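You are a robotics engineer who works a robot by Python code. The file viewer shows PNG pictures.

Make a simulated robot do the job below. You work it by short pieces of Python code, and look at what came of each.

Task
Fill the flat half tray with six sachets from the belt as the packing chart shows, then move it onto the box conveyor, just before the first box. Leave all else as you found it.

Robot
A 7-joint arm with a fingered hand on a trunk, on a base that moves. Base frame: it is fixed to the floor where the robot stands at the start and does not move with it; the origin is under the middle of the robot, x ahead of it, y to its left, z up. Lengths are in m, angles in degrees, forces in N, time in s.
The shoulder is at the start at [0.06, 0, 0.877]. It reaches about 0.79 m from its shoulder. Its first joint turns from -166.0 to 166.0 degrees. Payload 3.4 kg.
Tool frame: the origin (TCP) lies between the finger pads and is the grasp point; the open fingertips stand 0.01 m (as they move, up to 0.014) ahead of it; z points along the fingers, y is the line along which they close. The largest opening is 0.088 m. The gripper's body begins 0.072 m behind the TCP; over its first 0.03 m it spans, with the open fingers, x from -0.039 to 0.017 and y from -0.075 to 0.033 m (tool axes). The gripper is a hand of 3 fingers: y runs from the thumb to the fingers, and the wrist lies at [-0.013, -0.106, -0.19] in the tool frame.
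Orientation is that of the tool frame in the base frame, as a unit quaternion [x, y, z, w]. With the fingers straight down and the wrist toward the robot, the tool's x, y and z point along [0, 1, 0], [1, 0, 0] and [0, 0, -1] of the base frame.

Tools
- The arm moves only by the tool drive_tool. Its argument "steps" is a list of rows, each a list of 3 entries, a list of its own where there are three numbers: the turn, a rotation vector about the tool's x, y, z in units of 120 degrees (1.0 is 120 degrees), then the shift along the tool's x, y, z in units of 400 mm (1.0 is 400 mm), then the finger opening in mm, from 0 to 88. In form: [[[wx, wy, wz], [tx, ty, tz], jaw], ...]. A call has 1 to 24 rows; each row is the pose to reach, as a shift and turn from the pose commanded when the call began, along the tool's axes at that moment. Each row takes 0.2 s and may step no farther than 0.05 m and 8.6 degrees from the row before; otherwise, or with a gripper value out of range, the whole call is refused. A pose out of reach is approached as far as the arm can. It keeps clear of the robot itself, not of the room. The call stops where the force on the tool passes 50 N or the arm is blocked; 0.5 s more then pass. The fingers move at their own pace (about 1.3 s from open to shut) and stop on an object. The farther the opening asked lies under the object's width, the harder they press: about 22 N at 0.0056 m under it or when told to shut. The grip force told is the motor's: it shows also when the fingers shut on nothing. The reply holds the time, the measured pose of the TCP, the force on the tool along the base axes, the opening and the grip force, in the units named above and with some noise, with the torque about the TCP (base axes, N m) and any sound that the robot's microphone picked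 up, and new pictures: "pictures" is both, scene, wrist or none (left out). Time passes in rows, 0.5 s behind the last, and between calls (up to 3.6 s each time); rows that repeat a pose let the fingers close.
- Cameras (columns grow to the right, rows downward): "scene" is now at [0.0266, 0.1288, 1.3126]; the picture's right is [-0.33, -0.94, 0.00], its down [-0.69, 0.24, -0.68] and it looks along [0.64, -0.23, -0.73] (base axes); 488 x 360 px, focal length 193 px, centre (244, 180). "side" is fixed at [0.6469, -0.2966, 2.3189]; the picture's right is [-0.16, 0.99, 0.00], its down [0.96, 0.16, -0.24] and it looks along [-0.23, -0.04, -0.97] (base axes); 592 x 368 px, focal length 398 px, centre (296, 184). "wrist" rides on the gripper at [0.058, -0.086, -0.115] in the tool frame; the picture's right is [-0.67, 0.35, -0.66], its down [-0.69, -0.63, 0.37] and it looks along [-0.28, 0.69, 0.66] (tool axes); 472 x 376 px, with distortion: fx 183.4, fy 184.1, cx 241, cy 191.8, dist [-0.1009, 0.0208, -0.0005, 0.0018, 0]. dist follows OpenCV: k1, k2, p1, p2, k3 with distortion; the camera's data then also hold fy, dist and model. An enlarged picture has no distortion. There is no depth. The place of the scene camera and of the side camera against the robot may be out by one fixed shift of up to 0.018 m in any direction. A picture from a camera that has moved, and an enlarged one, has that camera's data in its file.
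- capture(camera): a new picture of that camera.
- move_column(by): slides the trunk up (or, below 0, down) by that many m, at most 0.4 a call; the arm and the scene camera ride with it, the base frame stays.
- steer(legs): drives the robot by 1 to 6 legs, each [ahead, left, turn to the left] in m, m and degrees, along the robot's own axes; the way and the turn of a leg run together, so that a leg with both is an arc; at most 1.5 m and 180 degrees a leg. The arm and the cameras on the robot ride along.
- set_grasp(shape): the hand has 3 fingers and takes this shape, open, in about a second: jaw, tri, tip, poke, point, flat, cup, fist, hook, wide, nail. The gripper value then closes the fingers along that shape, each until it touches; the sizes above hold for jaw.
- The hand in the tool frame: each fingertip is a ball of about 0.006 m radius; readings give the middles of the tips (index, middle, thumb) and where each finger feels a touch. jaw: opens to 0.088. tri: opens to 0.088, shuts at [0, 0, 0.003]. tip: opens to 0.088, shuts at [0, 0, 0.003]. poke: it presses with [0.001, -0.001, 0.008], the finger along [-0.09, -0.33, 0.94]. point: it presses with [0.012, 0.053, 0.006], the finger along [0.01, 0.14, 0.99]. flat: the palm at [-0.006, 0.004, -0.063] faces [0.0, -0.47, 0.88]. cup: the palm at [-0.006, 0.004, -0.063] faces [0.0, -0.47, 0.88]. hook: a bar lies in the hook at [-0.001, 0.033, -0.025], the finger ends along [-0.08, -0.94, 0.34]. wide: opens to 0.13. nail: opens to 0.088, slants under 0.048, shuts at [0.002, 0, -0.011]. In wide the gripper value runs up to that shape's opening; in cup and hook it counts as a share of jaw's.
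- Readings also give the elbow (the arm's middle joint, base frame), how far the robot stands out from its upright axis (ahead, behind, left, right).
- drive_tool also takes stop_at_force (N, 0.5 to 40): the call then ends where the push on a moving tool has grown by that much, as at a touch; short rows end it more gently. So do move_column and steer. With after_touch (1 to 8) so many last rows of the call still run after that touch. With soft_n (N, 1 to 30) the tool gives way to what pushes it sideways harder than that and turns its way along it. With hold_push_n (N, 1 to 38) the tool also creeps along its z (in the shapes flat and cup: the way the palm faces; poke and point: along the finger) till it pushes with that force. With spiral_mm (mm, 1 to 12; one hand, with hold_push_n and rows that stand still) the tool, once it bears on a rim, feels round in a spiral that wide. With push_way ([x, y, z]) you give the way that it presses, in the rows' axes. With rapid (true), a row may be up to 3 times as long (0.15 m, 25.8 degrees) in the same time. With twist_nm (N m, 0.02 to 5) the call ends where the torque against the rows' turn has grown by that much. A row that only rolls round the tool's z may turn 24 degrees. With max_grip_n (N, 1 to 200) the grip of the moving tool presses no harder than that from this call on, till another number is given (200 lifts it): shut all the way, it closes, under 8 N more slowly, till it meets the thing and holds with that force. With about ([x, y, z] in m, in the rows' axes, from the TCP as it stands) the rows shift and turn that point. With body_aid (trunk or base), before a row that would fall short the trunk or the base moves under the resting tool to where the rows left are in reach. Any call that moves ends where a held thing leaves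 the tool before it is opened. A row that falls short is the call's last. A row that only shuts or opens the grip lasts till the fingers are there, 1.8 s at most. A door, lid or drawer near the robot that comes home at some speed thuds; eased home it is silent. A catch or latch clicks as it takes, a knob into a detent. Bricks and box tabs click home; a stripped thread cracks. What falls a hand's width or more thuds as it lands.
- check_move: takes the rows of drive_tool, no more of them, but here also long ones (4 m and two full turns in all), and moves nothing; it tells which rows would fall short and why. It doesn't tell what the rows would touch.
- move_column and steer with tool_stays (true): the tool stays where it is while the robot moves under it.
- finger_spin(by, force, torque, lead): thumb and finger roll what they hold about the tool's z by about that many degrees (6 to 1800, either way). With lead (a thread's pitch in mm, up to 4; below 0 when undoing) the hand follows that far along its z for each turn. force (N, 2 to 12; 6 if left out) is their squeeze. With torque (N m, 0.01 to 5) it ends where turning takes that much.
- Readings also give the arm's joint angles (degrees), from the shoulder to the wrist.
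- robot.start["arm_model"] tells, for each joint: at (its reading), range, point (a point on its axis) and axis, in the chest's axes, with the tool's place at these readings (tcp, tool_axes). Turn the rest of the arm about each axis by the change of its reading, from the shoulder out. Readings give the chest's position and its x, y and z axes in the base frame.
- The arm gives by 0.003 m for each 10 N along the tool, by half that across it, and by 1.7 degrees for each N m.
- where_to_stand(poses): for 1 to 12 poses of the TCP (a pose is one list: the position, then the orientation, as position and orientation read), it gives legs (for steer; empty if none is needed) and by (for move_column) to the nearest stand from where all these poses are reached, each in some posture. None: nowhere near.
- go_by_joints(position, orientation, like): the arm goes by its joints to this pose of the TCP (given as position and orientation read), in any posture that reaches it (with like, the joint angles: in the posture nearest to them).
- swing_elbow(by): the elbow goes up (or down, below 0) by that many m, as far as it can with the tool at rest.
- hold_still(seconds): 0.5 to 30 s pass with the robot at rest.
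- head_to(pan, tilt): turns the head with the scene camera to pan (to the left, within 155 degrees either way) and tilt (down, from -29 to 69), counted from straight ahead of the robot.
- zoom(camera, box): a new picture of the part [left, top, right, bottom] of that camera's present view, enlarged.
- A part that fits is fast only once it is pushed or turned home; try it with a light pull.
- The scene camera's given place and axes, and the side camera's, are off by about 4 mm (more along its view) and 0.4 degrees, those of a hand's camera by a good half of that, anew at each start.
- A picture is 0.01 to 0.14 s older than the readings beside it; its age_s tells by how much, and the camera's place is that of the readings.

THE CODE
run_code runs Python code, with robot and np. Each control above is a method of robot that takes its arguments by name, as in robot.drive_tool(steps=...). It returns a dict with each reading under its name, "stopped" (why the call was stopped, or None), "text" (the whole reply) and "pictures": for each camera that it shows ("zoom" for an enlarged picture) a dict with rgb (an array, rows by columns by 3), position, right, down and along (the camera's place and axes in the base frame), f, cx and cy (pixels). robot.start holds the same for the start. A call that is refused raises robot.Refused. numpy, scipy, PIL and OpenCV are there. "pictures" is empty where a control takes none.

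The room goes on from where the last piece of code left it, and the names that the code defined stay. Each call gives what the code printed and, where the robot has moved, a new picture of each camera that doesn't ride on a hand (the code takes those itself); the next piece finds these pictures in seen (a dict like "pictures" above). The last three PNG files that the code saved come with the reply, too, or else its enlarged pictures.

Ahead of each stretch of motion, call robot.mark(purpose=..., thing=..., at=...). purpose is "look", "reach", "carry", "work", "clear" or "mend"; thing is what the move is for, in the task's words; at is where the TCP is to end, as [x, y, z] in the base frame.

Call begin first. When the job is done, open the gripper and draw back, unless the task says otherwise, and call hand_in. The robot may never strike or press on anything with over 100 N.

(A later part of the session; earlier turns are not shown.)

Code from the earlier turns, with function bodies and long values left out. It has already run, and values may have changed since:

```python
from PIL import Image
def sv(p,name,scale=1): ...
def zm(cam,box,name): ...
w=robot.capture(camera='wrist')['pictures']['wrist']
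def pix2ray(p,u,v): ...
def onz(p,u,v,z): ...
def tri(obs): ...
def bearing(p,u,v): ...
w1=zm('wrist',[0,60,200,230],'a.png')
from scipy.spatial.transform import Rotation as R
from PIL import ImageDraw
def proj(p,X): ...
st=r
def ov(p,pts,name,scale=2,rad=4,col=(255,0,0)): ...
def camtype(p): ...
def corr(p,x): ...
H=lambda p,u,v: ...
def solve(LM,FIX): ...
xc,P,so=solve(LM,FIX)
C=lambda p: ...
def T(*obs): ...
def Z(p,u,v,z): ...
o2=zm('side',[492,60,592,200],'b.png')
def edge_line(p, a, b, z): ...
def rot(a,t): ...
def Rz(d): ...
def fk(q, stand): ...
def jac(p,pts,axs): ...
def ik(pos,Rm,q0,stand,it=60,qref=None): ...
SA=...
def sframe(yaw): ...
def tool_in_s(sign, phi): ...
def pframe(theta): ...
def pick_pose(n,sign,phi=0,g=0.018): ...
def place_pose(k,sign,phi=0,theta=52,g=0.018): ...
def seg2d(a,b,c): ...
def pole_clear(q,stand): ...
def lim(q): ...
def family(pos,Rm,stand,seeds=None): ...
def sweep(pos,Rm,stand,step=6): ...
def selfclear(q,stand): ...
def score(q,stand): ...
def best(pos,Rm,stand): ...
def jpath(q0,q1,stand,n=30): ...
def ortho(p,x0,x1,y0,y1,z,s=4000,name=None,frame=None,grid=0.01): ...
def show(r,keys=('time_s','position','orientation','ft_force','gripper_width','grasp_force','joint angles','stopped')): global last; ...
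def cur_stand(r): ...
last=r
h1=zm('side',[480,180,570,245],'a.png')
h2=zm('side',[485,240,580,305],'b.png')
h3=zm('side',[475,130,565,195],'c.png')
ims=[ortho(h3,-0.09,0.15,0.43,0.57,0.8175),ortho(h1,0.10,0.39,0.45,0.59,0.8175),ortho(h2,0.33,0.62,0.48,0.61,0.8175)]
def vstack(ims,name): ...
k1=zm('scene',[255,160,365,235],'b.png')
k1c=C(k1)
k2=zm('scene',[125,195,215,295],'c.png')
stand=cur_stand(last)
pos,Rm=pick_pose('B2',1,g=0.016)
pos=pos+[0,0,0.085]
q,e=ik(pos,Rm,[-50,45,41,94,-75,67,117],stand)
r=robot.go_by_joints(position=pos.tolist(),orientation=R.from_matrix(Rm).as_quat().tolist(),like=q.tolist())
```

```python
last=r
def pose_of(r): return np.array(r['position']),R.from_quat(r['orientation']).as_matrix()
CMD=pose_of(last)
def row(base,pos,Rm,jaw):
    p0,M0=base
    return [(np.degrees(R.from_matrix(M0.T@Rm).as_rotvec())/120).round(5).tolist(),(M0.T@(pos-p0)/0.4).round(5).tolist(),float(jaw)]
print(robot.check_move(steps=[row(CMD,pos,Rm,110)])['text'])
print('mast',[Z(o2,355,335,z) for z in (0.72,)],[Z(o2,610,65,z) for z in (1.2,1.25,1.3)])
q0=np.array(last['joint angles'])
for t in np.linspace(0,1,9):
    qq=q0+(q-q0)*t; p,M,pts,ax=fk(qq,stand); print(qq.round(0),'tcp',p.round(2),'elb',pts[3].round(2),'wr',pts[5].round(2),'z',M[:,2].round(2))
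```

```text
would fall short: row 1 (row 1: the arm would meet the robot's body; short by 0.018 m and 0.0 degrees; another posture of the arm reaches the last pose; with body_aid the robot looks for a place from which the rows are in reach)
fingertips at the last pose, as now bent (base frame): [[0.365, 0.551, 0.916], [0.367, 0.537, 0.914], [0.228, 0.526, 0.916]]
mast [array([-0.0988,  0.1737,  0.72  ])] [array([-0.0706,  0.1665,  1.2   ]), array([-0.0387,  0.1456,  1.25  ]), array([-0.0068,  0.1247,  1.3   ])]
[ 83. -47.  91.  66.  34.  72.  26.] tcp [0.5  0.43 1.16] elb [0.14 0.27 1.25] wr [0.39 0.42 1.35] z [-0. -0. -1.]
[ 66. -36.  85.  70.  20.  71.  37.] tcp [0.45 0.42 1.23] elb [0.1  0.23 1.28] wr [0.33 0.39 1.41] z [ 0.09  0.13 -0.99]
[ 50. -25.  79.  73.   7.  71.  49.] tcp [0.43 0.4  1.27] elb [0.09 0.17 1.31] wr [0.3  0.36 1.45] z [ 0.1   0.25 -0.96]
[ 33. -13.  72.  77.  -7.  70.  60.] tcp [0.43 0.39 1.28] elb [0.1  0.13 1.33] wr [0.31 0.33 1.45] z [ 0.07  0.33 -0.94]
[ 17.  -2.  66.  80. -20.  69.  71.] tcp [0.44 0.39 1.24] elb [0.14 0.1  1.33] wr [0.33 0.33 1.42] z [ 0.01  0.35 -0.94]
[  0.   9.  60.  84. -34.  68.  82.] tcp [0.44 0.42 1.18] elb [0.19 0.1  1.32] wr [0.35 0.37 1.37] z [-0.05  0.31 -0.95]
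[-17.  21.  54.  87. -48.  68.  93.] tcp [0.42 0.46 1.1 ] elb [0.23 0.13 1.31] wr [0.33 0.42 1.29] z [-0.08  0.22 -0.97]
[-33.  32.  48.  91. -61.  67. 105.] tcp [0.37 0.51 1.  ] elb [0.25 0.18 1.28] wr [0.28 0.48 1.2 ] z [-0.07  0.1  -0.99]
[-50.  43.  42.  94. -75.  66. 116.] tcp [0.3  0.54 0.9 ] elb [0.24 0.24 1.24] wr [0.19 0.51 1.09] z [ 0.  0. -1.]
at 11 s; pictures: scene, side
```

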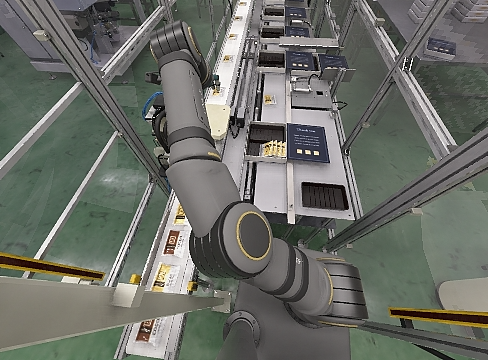

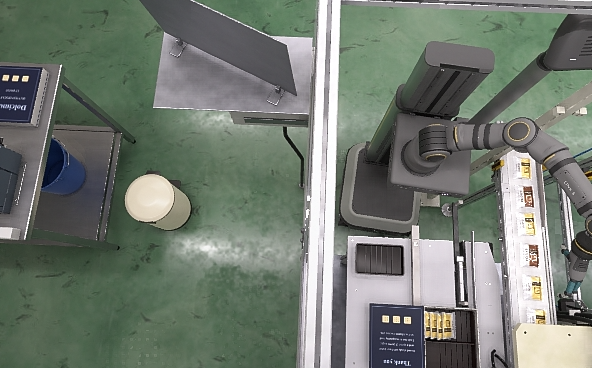

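```python
def try_joints(pos,Rm,q):
    global CMD,last
    try:
        r=robot.go_by_joints(position=np.array(pos).tolist(),orientation=R.from_matrix(Rm).as_quat().tolist(),like=np.array(q).tolist())
    except robot.Refused as e:
        print('refused',e); return None
    CMD=(np.array(pos),Rm.copy()); show(r); return r
done=None
for n,h,j3 in [('B2',0.14,42),('B2',0.14,62),('B2',0.20,50),('B2',0.20,70)]:
    pos,Rm=pick_pose(n,1,g=0.016); pos=pos+[0,0,h]
    F=[q for q in sweep(pos,Rm,stand,step=6) if q[5]>0]; q=min(F,key=lambda q:abs(q[2]-j3))
    jp=jpath(q0,q,stand)[:4]; print(n,h,q.round(0),jp)
    if jp[0]>0.195: continue
    robot.mark(purpose='reach',thing='first butter sachet',at=pos.round(4).tolist())
    done=try_joints(pos,Rm,q)
    if done: break
```

```text
B2 0.14 [-52.  35.  39.  92. -65.  67. 108.] (np.float64(0.154), np.float64(0.958), np.float64(0.053), np.float64(0.008))
{'time_s': 15.9, 'position': [0.2963, 0.5368, 0.9574], 'orientation': [0.656, 0.754, 0.0, 0.0], 'ft_force': [0.2, -0.6, 0.3], 'gripper_width': 0.13, 'grasp_force': 0.0, 'joint angles': [-52.0, 34.5, 38.6, 92.5, -64.5, 67.1, 107.7], 'stopped': None}
at 16 s; pictures: scene, side
```

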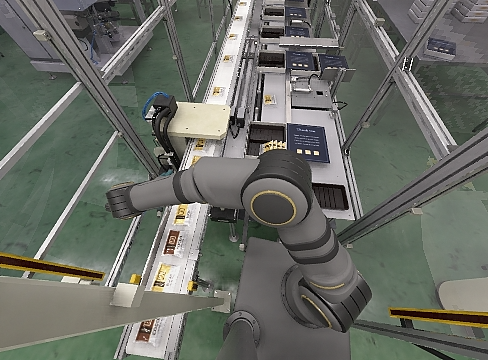

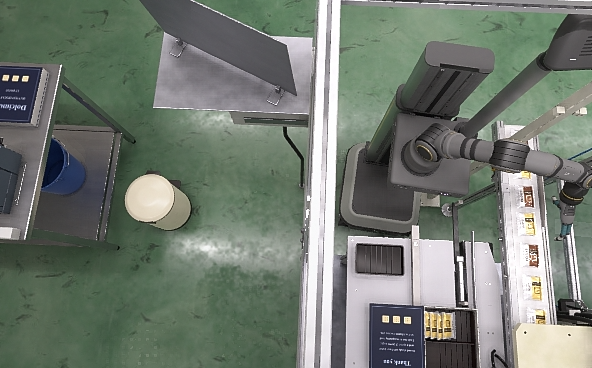

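```python
from scipy.spatial.transform import Slerp
def ang(A,B): return np.degrees(np.linalg.norm(R.from_matrix(A.T@B).as_rotvec()))
def line(a,b,n,j0,j1,ease=True):
    out=[]; rv=R.from_matrix(a[1].T@b[1]).as_rotvec()
    for i in range(1,n+1):
        t=i/n; s_=(0.5*t+0.5*(3*t*t-2*t**3)) if ease else t
        out.append((a[0]+(b[0]-a[0])*s_, a[1]@R.from_rotvec(rv*s_).as_matrix(), j0+(j1-j0)*t))
    return out
def drive(path,**kw):
    global CMD,last
    rows=[row(CMD,*w) for w in path]
    r=robot.drive_tool(steps=rows,**kw); show(r)
    if r['stopped'] or 'short' in r['text']: print(r['text'])
    CMD=pose_of(r) if r['stopped'] else (path[-1][0].copy(),path[-1][1].copy())
    return r
def chk(path,base=None):
    return robot.check_move(steps=[row(base or CMD,*w) for w in path])['text']
def tipsw(r):
    p,M=pose_of(r); return np.array([p+M@t for t in r['fingertips']])
def wrist(name=None):
    w=robot.capture(camera='wrist')['pictures']['wrist']
    if name: sv(w,name,2)
    return w
pos,Rm=pick_pose('B2',1,g=0.016)
tgt=(pos+[0,0,0.03],Rm)
path=line(CMD,tgt,5,130,95); path=[(p,M,min(j,110) if i<2 else 95) for i,(p,M,j) in enumerate(path)]
print(chk(path))
robot.mark(purpose='reach',thing='first butter sachet',at=pos.round(4).tolist())
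r=drive(path); print(r['fingertips'],tipsw(r))
w=wrist('a.png')
wz=zm('wrist',[60,90,340,376],'b.png'); sv(wz,'b.png',2)
sz=zm('side',[505,185,592,245],'c.png'); sv(sz,'c.png',2)
```

```text
every row is in reach
fingertips at the last pose, as now bent (base frame): [[0.365, 0.551, 0.859], [0.368, 0.537, 0.858], [0.226, 0.526, 0.86]]
{'time_s': 17.4, 'position': [0.2958, 0.5354, 0.8466], 'orientation': [0.656, 0.754, 0.0, 0.0], 'ft_force': [0.3, 0.3, 0.0], 'gripper_width': 0.1032, 'grasp_force': 0.1, 'joint angles': [-57.7, 46.8, 30.8, 94.4, -74.9, 59.1, 121.4], 'stopped': None}
[[0.005, 0.0515, 0.0013], [-0.0089, 0.053, 0.0007], [0.0003, -0.0538, -0.0013]] [[0.3461 0.5475 0.8453]
 [0.3495 0.5339 0.8459]
 [0.2425 0.5283 0.8479]]
b.png {'position': array([0.2049, 0.5808, 0.9616]), 'right': array([ 0.4374, -0.6151,  0.6559]), 'down': array([-0.5287, -0.7659, -0.3658]), 'along': array([ 0.7275, -0.1868, -0.6603]), 'f': 212.6, 'cx': 292.7, 'cy': 132.2, 'age_s': 0.028} (376, 472, 3)
c.png {'position': array([ 0.6469, -0.2966,  2.3189]), 'right': array([-0.1611,  0.9869,  0.    ]), 'down': array([ 0.9592,  0.1565, -0.2356]), 'along': array([-0.2326, -0.0379, -0.9718]), 'f': 2440.4, 'cx': -1223.5, 'cy': -6.1, 'age_s': 0.062} (368, 592, 3)
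at 17 s; pictures: scene, side, a.png, b.png, c.png
```

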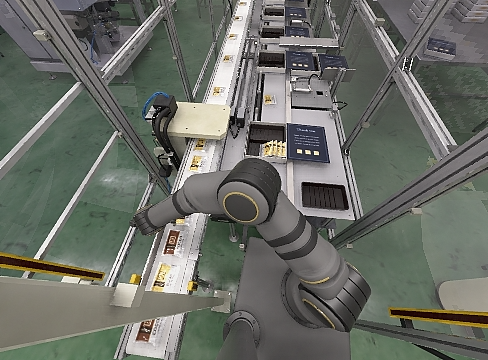

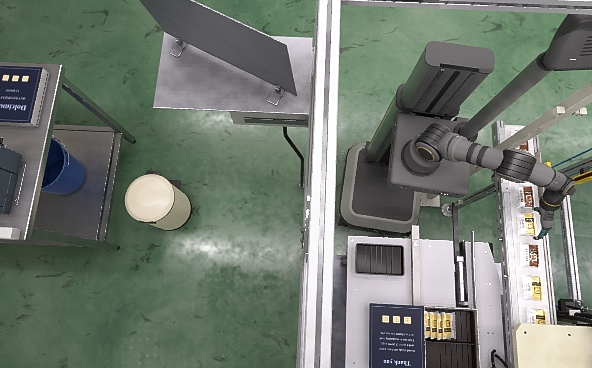

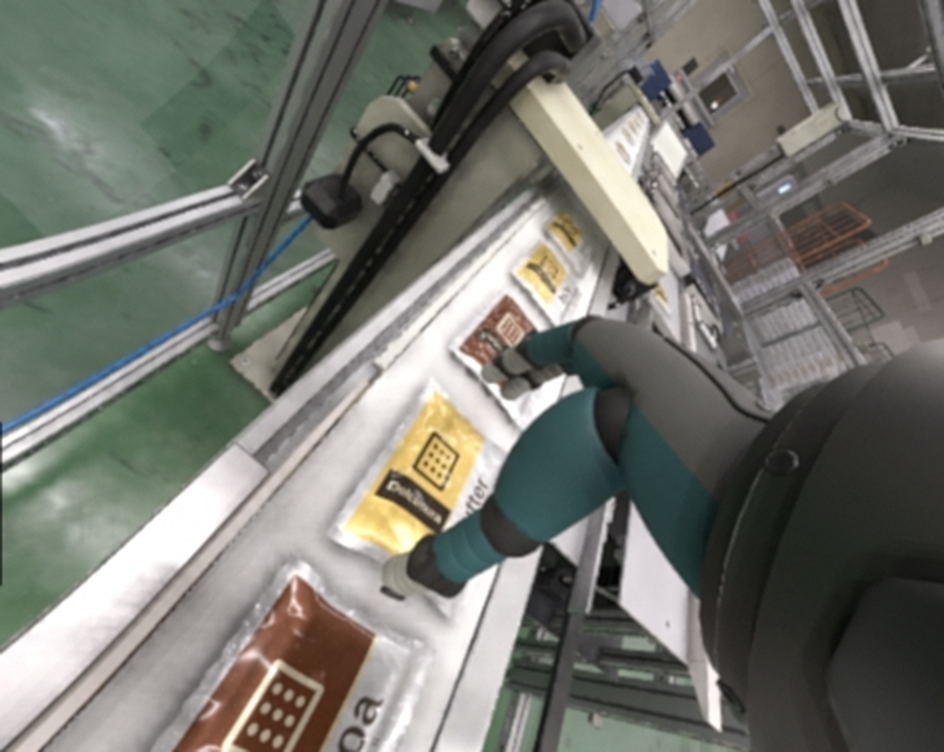

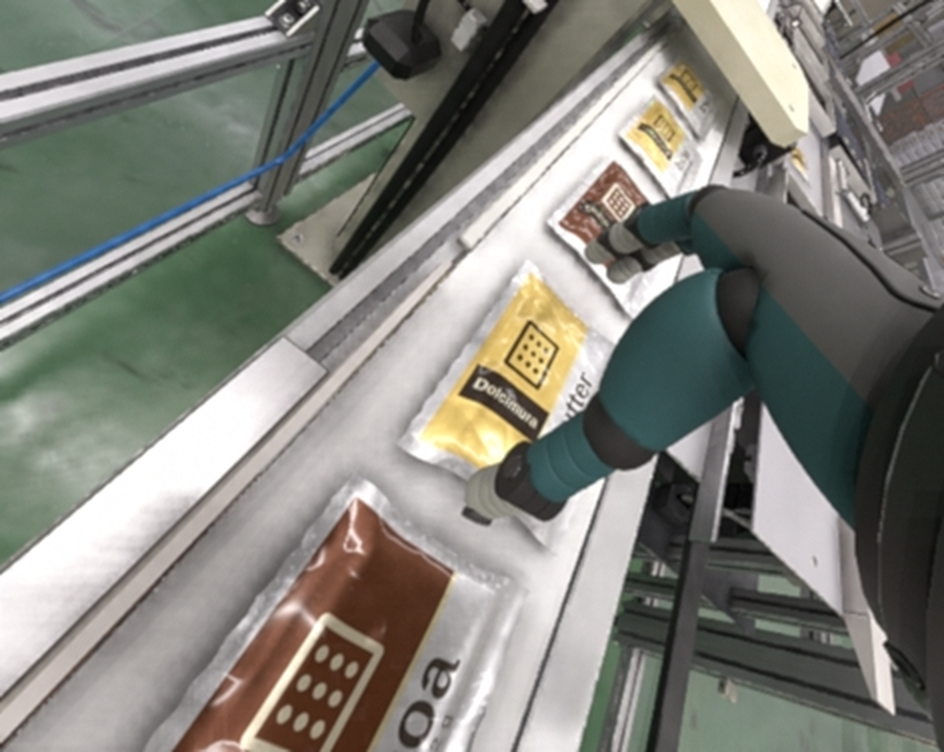

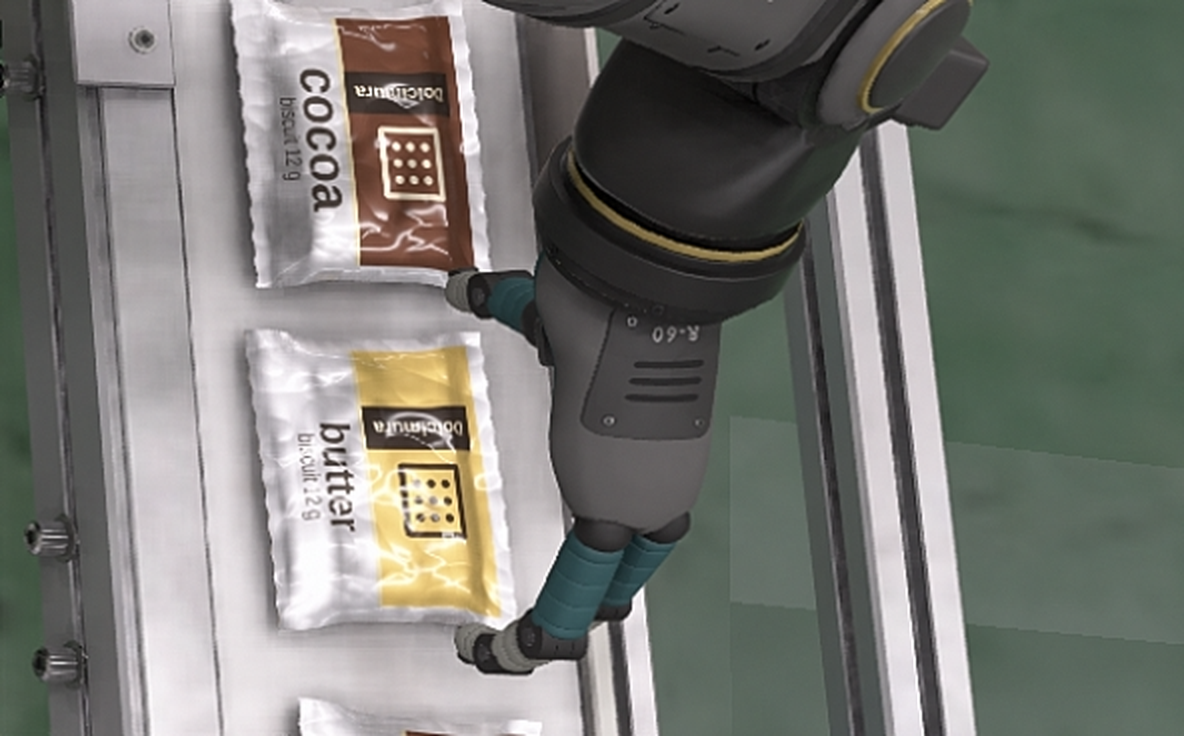

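```python
def corners(n,z=0.8175):
    x,y,a=SA[n]; F=sframe(a); return [np.array([x,y,z])+F@[sx*0.0465,sy*0.0365,0] for sx,sy in((-1,1),(1,1),(1,-1),(-1,-1))]
def mark_ortho(im,pts,x0,y1,s=4000,rad=0.001,col=(255,0,0)):
    d=ImageDraw.Draw(im)
    for X in pts:
        u,v=(X[0]-x0)*s,(y1-X[1])*s; d.ellipse([u-rad*s,v-rad*s,u+rad*s,v+rad*s],outline=col)
im=ortho(wz,0.18,0.42,0.46,0.59,0.8175); mark_ortho(im,corners('B2')+corners('C2')+corners('C3'),0.18,0.59); mark_ortho(im,tipsw(last),0.18,0.59,rad=0.006,col=(0,160,0)); im.save('a.png')
wt=zm('wrist',[170,150,290,310],'b.png'); ov(C(wt),tipsw(last),'b.png')
ov(C(sz),tipsw(last),'c.png')
```

```text
b.png {'position': array([0.2049, 0.5808, 0.9616]), 'right': array([ 0.4374, -0.6151,  0.6559]), 'down': array([-0.5287, -0.7659, -0.3658]), 'along': array([ 0.7275, -0.1868, -0.6603]), 'f': 411.8, 'cx': 263.1, 'cy': 95.3, 'age_s': 0.028} (376, 472, 3)
at 17 s; pictures: a.png, b.png, c.png
```

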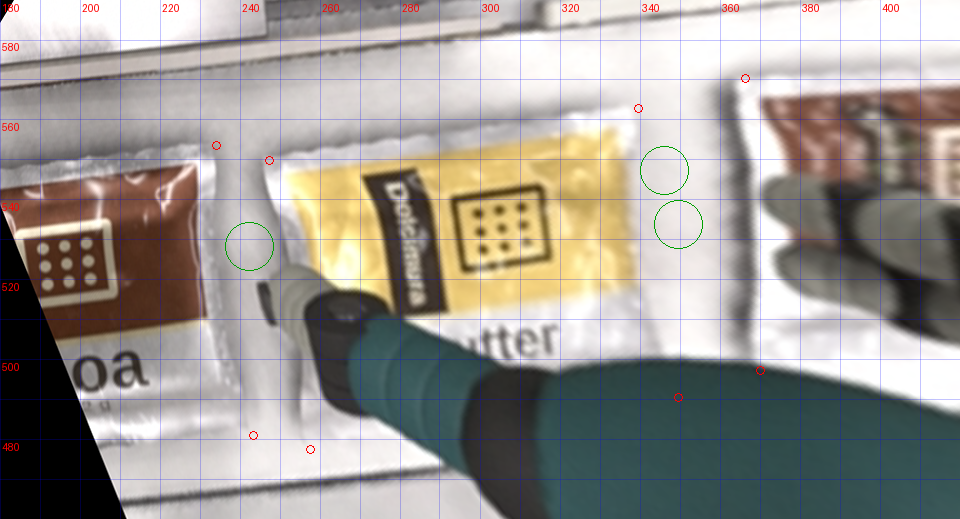

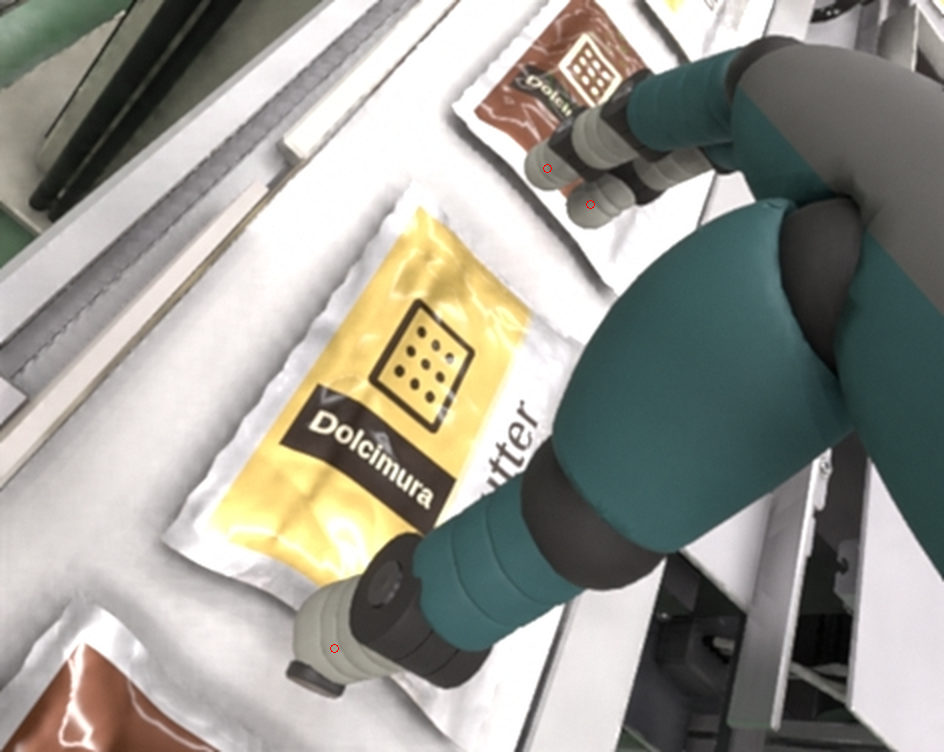

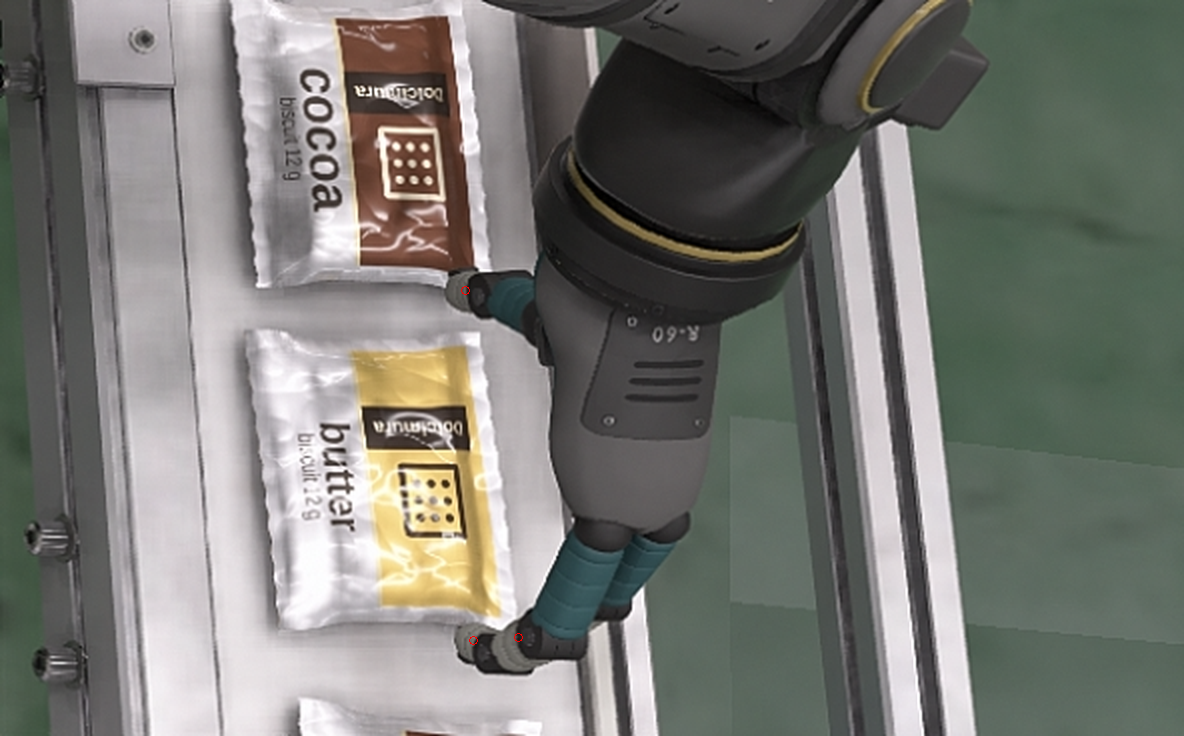

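```python
pos,Rm=pick_pose('B2',1,phi=4,g=0.016); pos=pos+sframe(8)[:,0]*0.0015
path=line(CMD,(pos+[0,0,0.004],Rm),3,95,95,ease=False)+[(pos+[0,0,dz],Rm,95) for dz in (0.002,0.0,-0.002)]
r=drive(path,stop_at_force=2); print(r['text']); print(tipsw(r))
wt=zm('wrist',[150,150,290,330],'a.png'); ov(C(wt),tipsw(last),'a.png')
```

```text
{'time_s': 19.8, 'position': [0.298, 0.5356, 0.8175], 'orientation': [0.656, 0.754, -0.023, 0.026], 'ft_force': [-1.0, 0.2, 1.7], 'gripper_width': 0.0926, 'grasp_force': 0.0, 'joint angles': [-60.2, 53.2, 28.9, 89.0, -75.1, 61.4, 119.1], 'stopped': None}
time_s: 19.8
position: [0.298, 0.5356, 0.8175]
orientation: [0.656, 0.754, -0.023, 0.026]
ft_force: [-1.0, 0.2, 1.7]
ft_torque: [-0.01, -0.02, 0.03]
gripper_width: 0.0926
grasp_force: 0.0
shape: wide
fingertips: [[0.0052, 0.053, 0.0012], [-0.0087, 0.0545, 0.0007], [0.0, -0.0552, -0.0008]]
touch: [-, [-0.0059, 0.0564, 0.0083], [0.0005, -0.0504, 0.0026]]
joint angles: [-60.2, 53.2, 28.9, 89.0, -75.1, 61.4, 119.1]
elbow: [0.2266, 0.2776, 1.2014]
joints allow a turn about the tool's z of: [60.0, -70.0]
trunk travel left (down, up): [-0.543, 0.047]
robot x, y, heading: [0.0706, 0.0724, -0.0]
stands out: [0.297, 0.279, 0.535, 0.279]
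chest position: [0.0671, 0.0747, 1.0703]
chest axes: [[1.0, 0.0, 0.0007], [0.0, 1.0, -0.0013], [-0.0007, 0.0013, 1.0]]
head pan, tilt: [11.9, 57.9]
[[0.3498 0.548  0.8159]
 [0.3532 0.5345 0.8174]
 [0.2433 0.528  0.8183]]
a.png {'position': array([0.2029, 0.5894, 0.9277]), 'right': array([ 0.4304, -0.5694,  0.7003]), 'down': array([-0.5275, -0.7883, -0.3168]), 'along': array([ 0.7324, -0.2331, -0.6396]), 'f': 358.0, 'cx': 282.1, 'cy': 83.8, 'age_s': 0.044} (376, 472, 3)
at 20 s; pictures: scene, side, a.png
```

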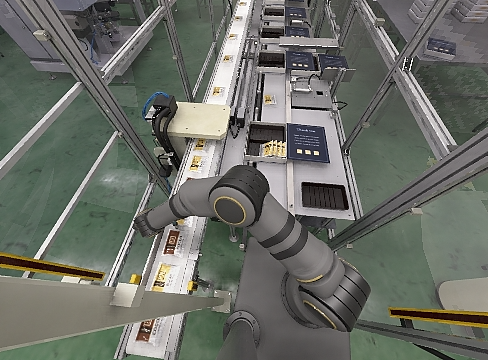

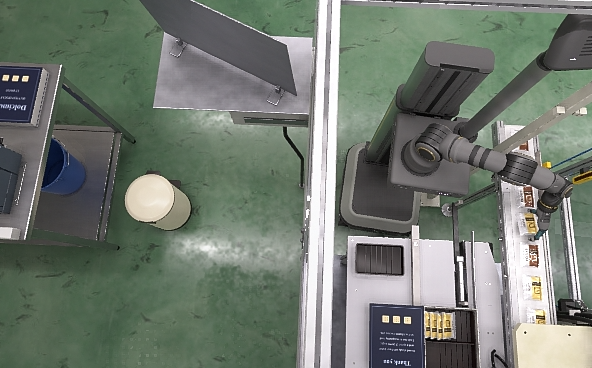

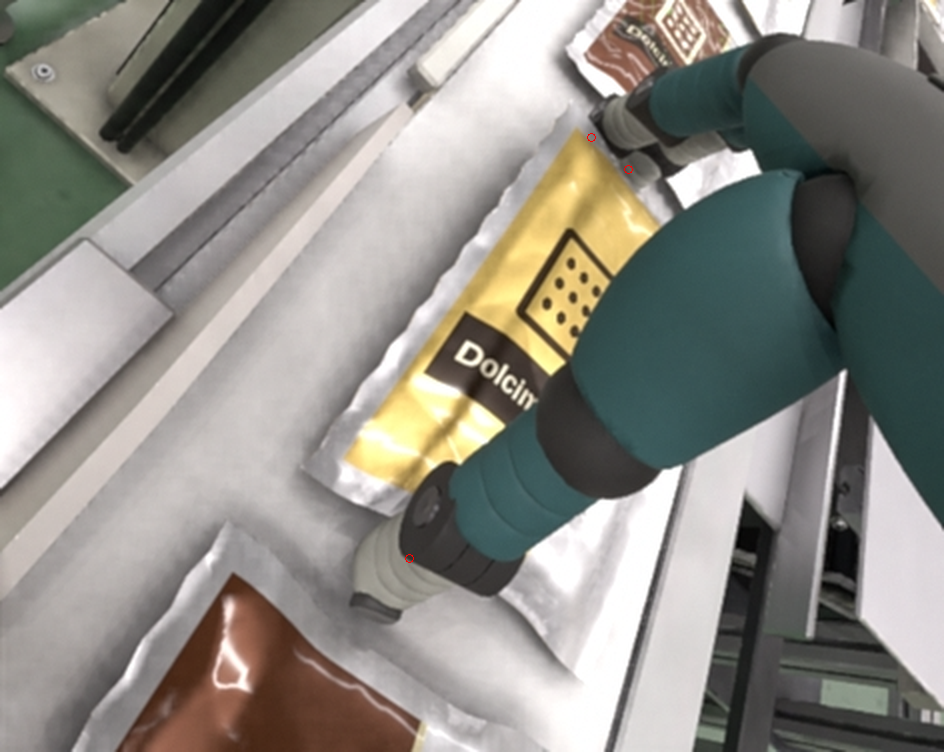

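```python
sz=zm('side',[505,185,592,245],'c.png'); sv(sz,'c.png',2)
im=ortho(sz,0.18,0.42,0.46,0.59,0.8175); mark_ortho(im,corners('B2')+corners('C2')+corners('C3'),0.18,0.59); mark_ortho(im,tipsw(last),0.18,0.59,rad=0.006,col=(0,160,0))
im2=ortho(wt,0.18,0.42,0.46,0.59,0.8175); mark_ortho(im2,corners('B2')+corners('C2')+corners('C3'),0.18,0.59)
vstack([im,im2],'a.png'); print(last['touch'])
```

```text
c.png {'position': array([ 0.6469, -0.2966,  2.3189]), 'right': array([-0.1611,  0.9869,  0.    ]), 'down': array([ 0.9592,  0.1565, -0.2356]), 'along': array([-0.2326, -0.0379, -0.9718]), 'f': 2440.4, 'cx': -1223.5, 'cy': -6.1, 'age_s': 0.079} (368, 592, 3)
[None, [-0.0059, 0.0564, 0.0083], [0.0005, -0.0504, 0.0026]]
at 20 s; pictures: c.png, a.png
```

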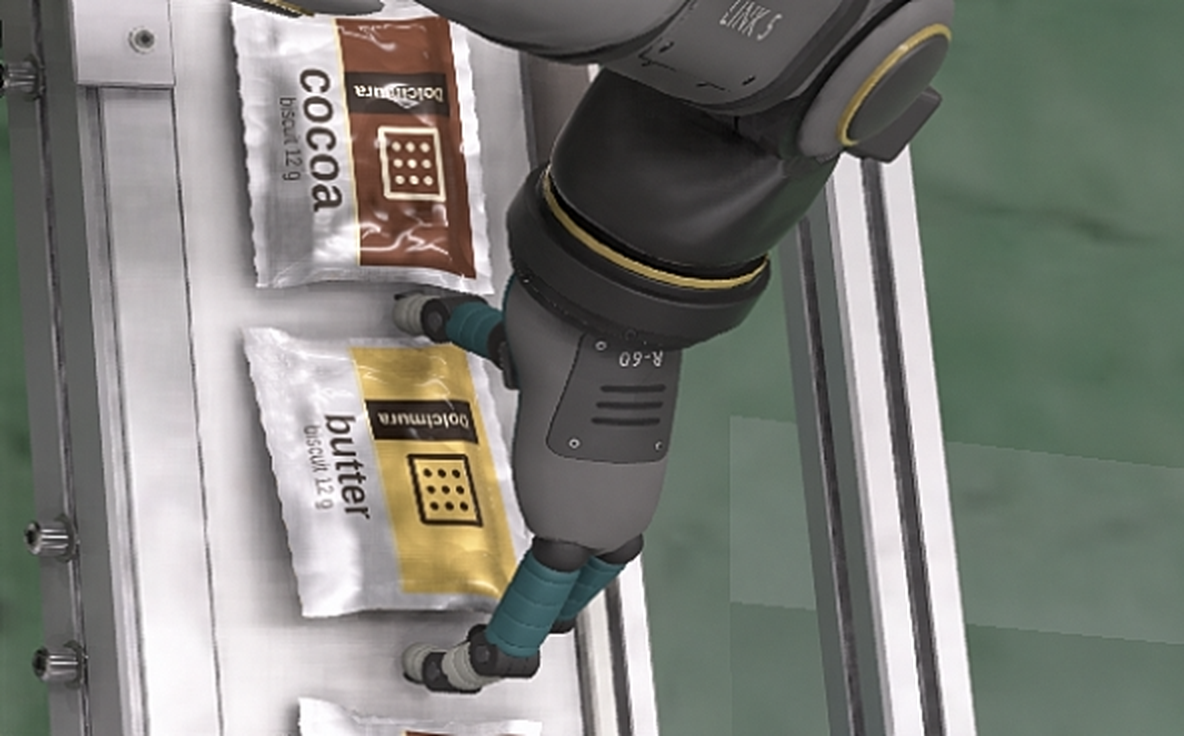

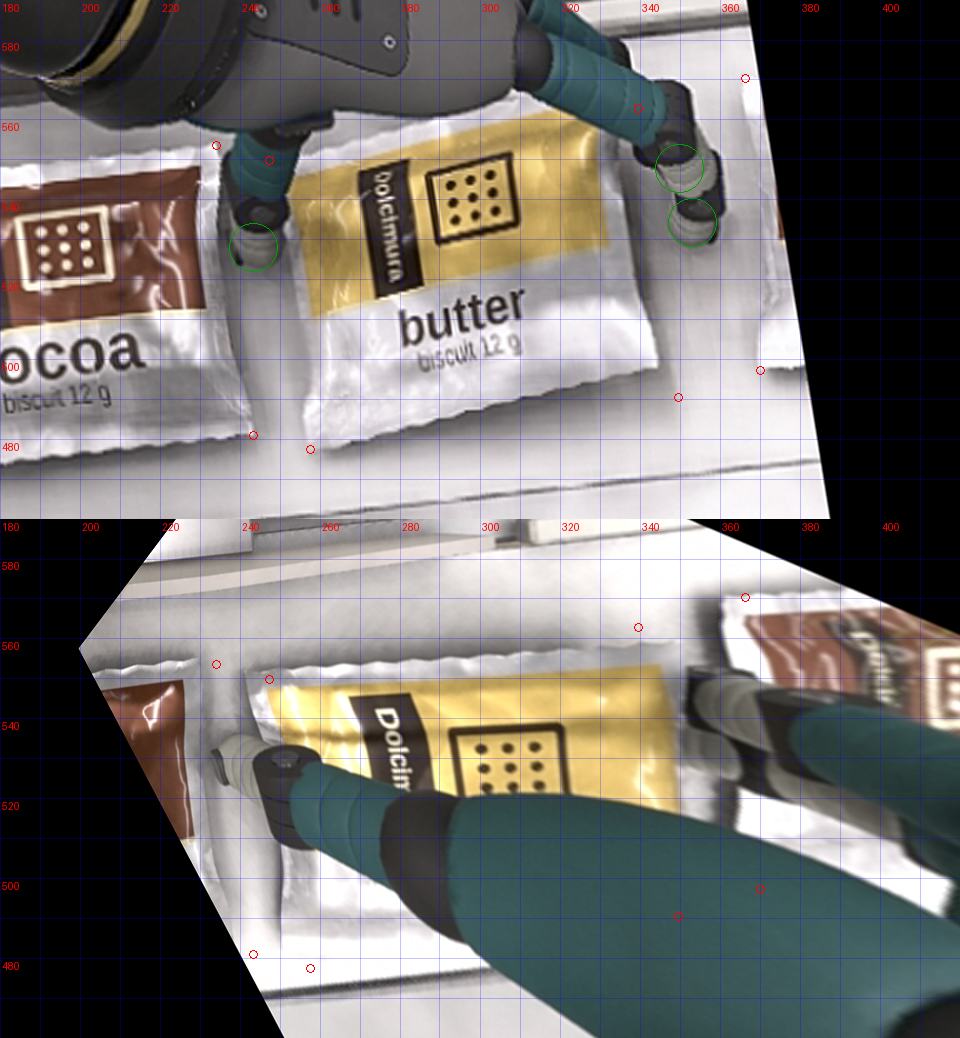

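```python
rr=robot.capture(camera='wrist'); print(rr['text']); w=rr['pictures']['wrist']; print({a:b for a,b in w.items() if a!='rgb'})
wt=zm('wrist',[150,150,290,330],'a.png'); ov(C(wt),tipsw(last)[:]+0,'a.png')
p,M=pose_of(last); print(M.T@(wt['position']-p))
im2=ortho(wt,0.18,0.42,0.46,0.59,0.8175); mark_ortho(im2,corners('B2')+corners('C2')+corners('C3'),0.18,0.59); im2.save('b.png')
```

```text
taken
{'position': array([0.2029, 0.5894, 0.9277]), 'right': array([ 0.4304, -0.5694,  0.7003]), 'down': array([-0.5275, -0.7883, -0.3168]), 'along': array([ 0.7324, -0.2331, -0.6396]), 'f': 183.4, 'cx': 241.0, 'cy': 191.8, 'fy': 184.1, 'dist': array([-0.1009,  0.0208, -0.0005,  0.0018,  0.    ]), 'model': 'radial', 'age_s': 0.044}
a.png {'position': array([0.2029, 0.5894, 0.9277]), 'right': array([ 0.4304, -0.5694,  0.7003]), 'down': array([-0.5275, -0.7883, -0.3168]), 'along': array([ 0.7324, -0.2331, -0.6396]), 'f': 358.0, 'cx': 282.1, 'cy': 83.8, 'age_s': 0.044} (376, 472, 3)
[ 0.0586 -0.0868 -0.1145]
at 20 s; pictures: a.png, b.png
```

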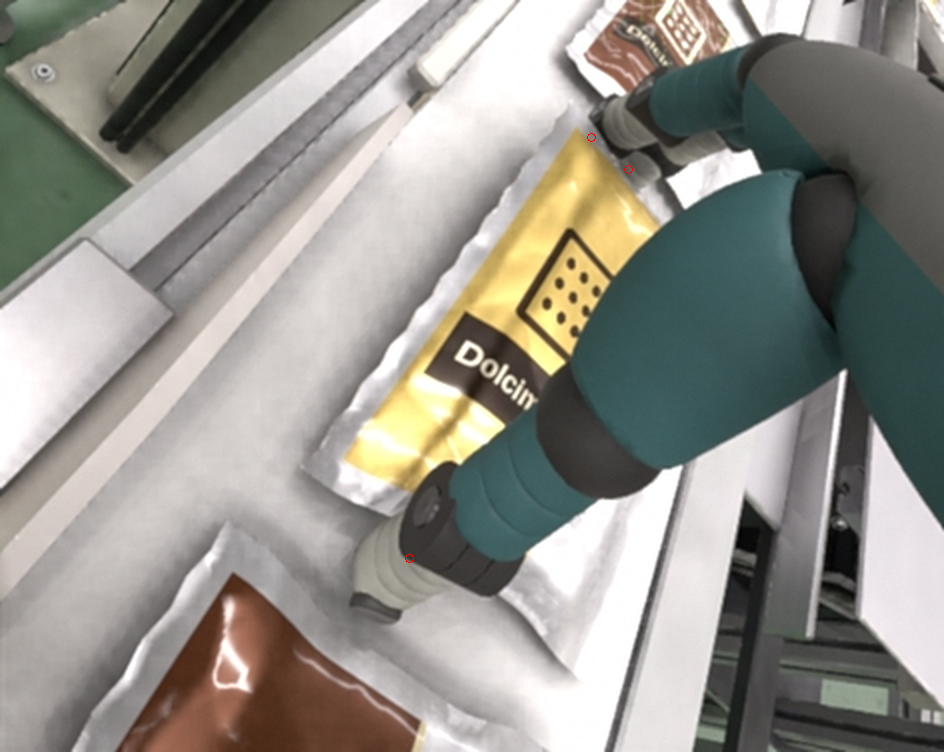

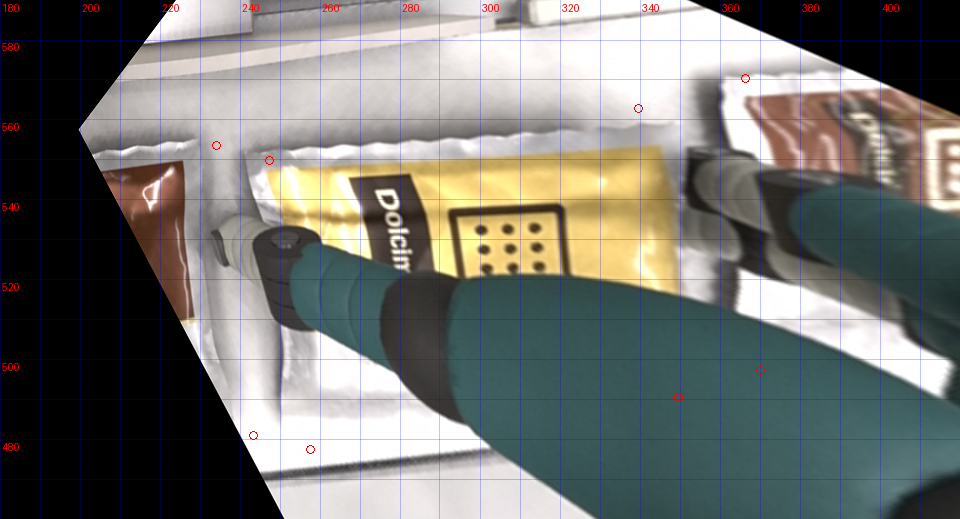

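```python
CAMT=None
def set_camt():
    global CAMT
    q=C(w1); p,M=pose_of(st)
    CAMT=(M.T@(q['position']-p), M.T@np.array([q['right'],q['down'],q['along']]).T)
set_camt(); print(CAMT)
_corr=corr
def C(p):
    if p.get('_fixed'): return p
    return _corr(p,xc)
def wfix(p,r=None):
    pp,M=pose_of(r or last); q=dict(p); A=M@CAMT[1]
    q.update(position=pp+M@CAMT[0],right=A[:,0],down=A[:,1],along=A[:,2],_fixed=True); return q
def zq(cam,box):
    p=robot.zoom(camera=cam,box=box)['pictures']['zoom']
    return wfix(p) if cam=='wrist' else p
robot.mark(purpose='mend',thing='first butter sachet',at=[0.295,0.536,0.819])
p1=CMD[0]-sframe(8)[:,0]*0.003; p1[2]=0.819
r=drive([(p1,CMD[1],95)]); print(r['touch'],r['fingertips'])
wt=zq('wrist',[150,150,290,330]); ov(wt,tipsw(last),'a.png')
sz=zq('side',[505,185,592,245])
im=ortho(sz,0.18,0.42,0.46,0.59,0.8175); mark_ortho(im,corners('B2')+corners('C2')+corners('C3'),0.18,0.59); mark_ortho(im,tipsw(last),0.18,0.59,rad=0.006,col=(0,160,0))
im2=ortho(wt,0.18,0.42,0.46,0.59,0.8175); mark_ortho(im2,corners('B2')+corners('C2')+corners('C3'),0.18,0.59)
vstack([im,im2],'b.png')
```

```text
(array([ 0.0578, -0.0841, -0.1175]), array([[-0.6739, -0.6819, -0.2845],
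       [ 0.3446, -0.6307,  0.6953],
       [-0.6535,  0.3705,  0.66  ]]))
{'time_s': 20.5, 'position': [0.2945, 0.535, 0.8203], 'orientation': [0.656, 0.754, -0.024, 0.027], 'ft_force': [0.0, 0.2, 0.3], 'gripper_width': 0.0936, 'grasp_force': 0.0, 'joint angles': [-60.4, 52.7, 29.1, 89.2, -74.6, 61.8, 119.0], 'stopped': None}
Traceback (most recent call last):
  File "code34", line 20, in <module>
    r=drive([(p1,CMD[1],95)]); print(r['touch'],r['fingertips'])
                                     ~^^^^^^^^^
KeyError: 'touch'
at 21 s; pictures: scene, side
```

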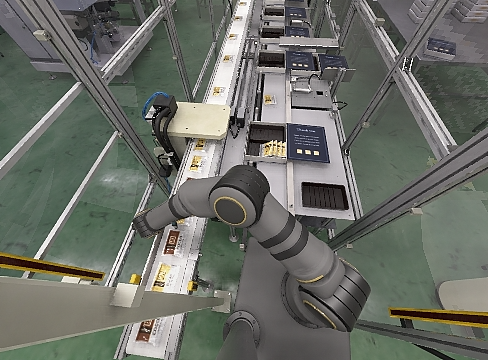

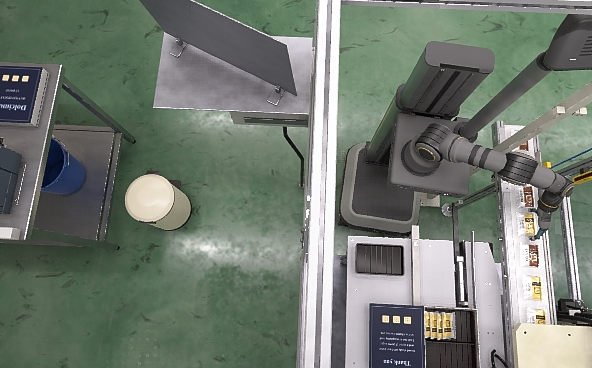

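```python
print(last['fingertips'],CMD[0],tipsw(last))
wt=zq('wrist',[150,150,290,330]); ov(wt,tipsw(last),'a.png')
sz=zq('side',[505,185,592,245])
im=ortho(sz,0.18,0.42,0.46,0.59,0.8175); mark_ortho(im,corners('B2')+corners('C2')+corners('C3'),0.18,0.59); mark_ortho(im,tipsw(last),0.18,0.59,rad=0.006,col=(0,160,0))
im2=ortho(wt,0.18,0.42,0.46,0.59,0.8175); mark_ortho(im2,corners('B2')+corners('C2')+corners('C3'),0.18,0.59)
vstack([im,im2],'b.png')
```

```text
[[0.0052, 0.053, 0.0012], [-0.0087, 0.0545, 0.0007], [0.0003, -0.0541, 0.0003]] [0.2949 0.5359 0.819 ] [[0.3463 0.5474 0.8187]
 [0.3497 0.5339 0.8202]
 [0.2409 0.5278 0.82  ]]
at 21 s; pictures: a.png, b.png
```

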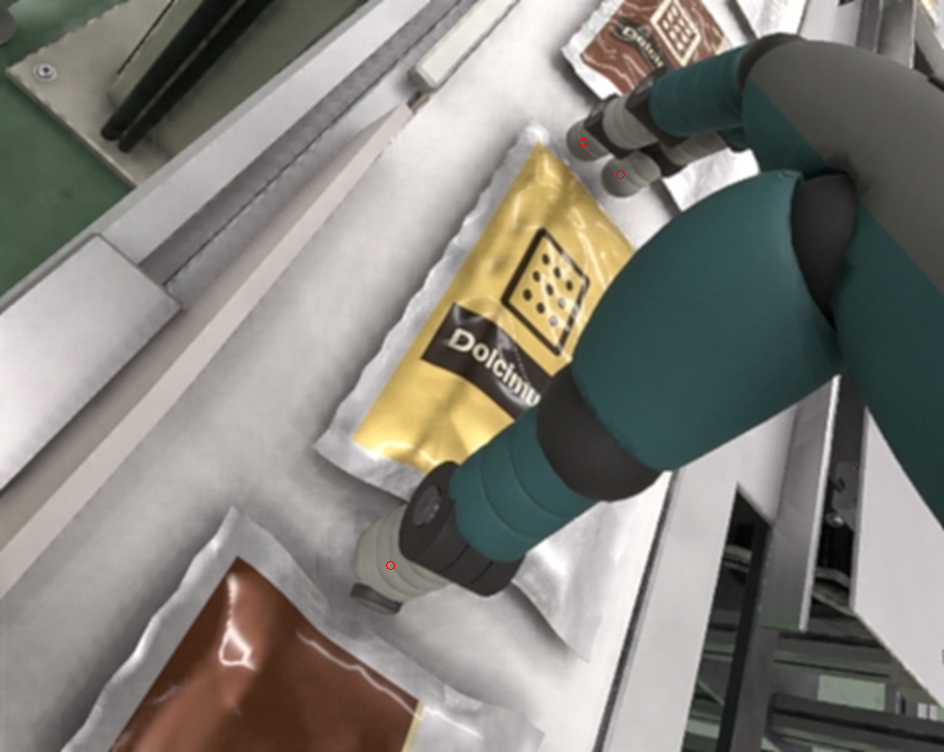

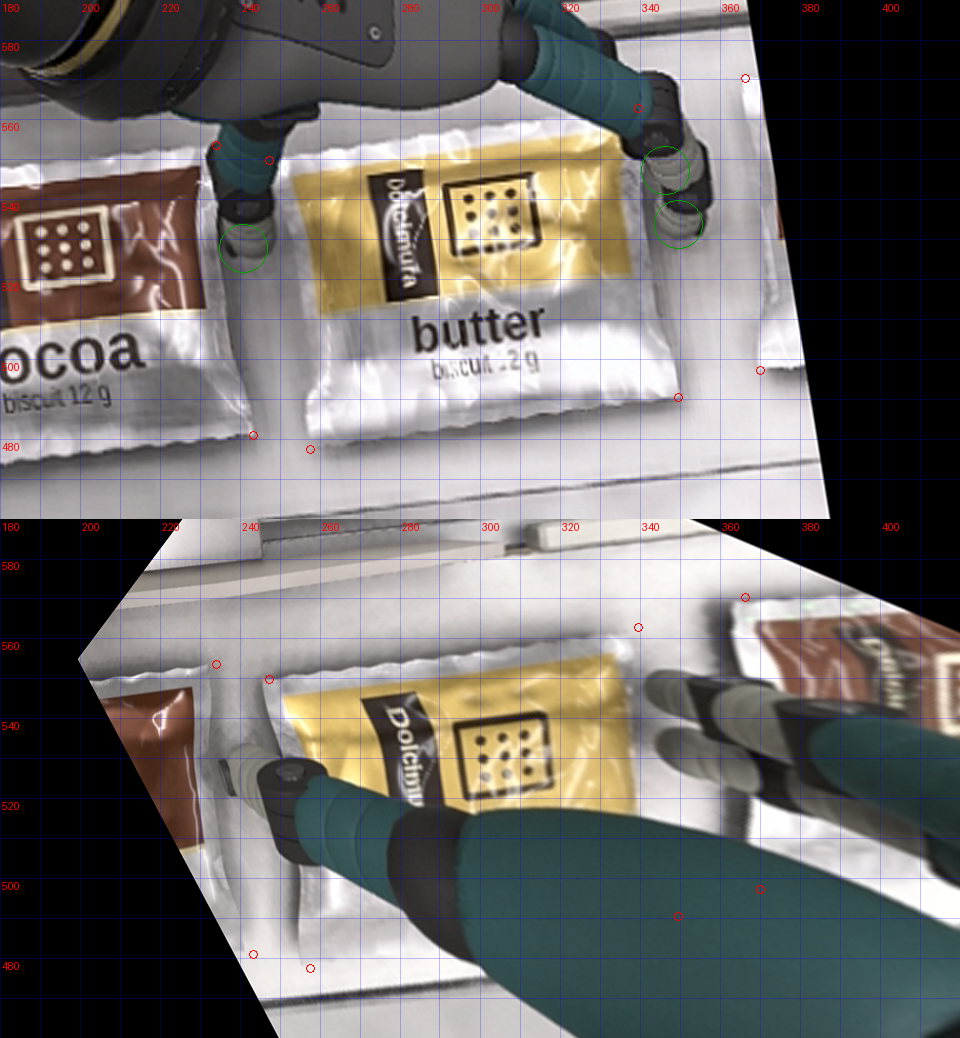

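```python
robot.mark(purpose='reach',thing='first butter sachet',at=[0.296,0.536,0.818])
p1=CMD[0]+sframe(8)[:,0]*0.001; p1[2]=0.8170
r=drive([(p1,CMD[1],95),(p1,CMD[1],80),(p1,CMD[1],80)],max_grip_n=5); print(r.get('touch'),r['fingertips'],tipsw(r))
wt=zq('wrist',[150,150,290,330]); ov(wt,tipsw(last),'a.png')
sz=zq('side',[505,185,592,245])
im=ortho(sz,0.18,0.42,0.46,0.59,0.8175); mark_ortho(im,corners('B2')+corners('C2')+corners('C3'),0.18,0.59); mark_ortho(im,tipsw(last),0.18,0.59,rad=0.006,col=(0,160,0)); im.save('b.png')
```

```text
{'time_s': 21.8, 'position': [0.296, 0.5363, 0.8194], 'orientation': [0.656, 0.754, -0.023, 0.026], 'ft_force': [-0.8, 0.0, 2.8], 'gripper_width': 0.0827, 'grasp_force': 5.2, 'joint angles': [-60.4, 53.0, 29.0, 89.0, -74.8, 61.6, 119.1], 'stopped': None}
[[0.005, 0.0444, 0.0037], [-0.0069, 0.0496, 0.0078], [-0.0005, -0.0452, 0.0032]] [[0.0046, 0.0492, 0.0023], [-0.0088, 0.0503, 0.0031], [-0.0002, -0.0493, 0.0011]] [[0.3441 0.5475 0.8168]
 [0.3471 0.5343 0.8169]
 [0.2472 0.5292 0.8183]]
at 22 s; pictures: scene, side, a.png, b.png
```

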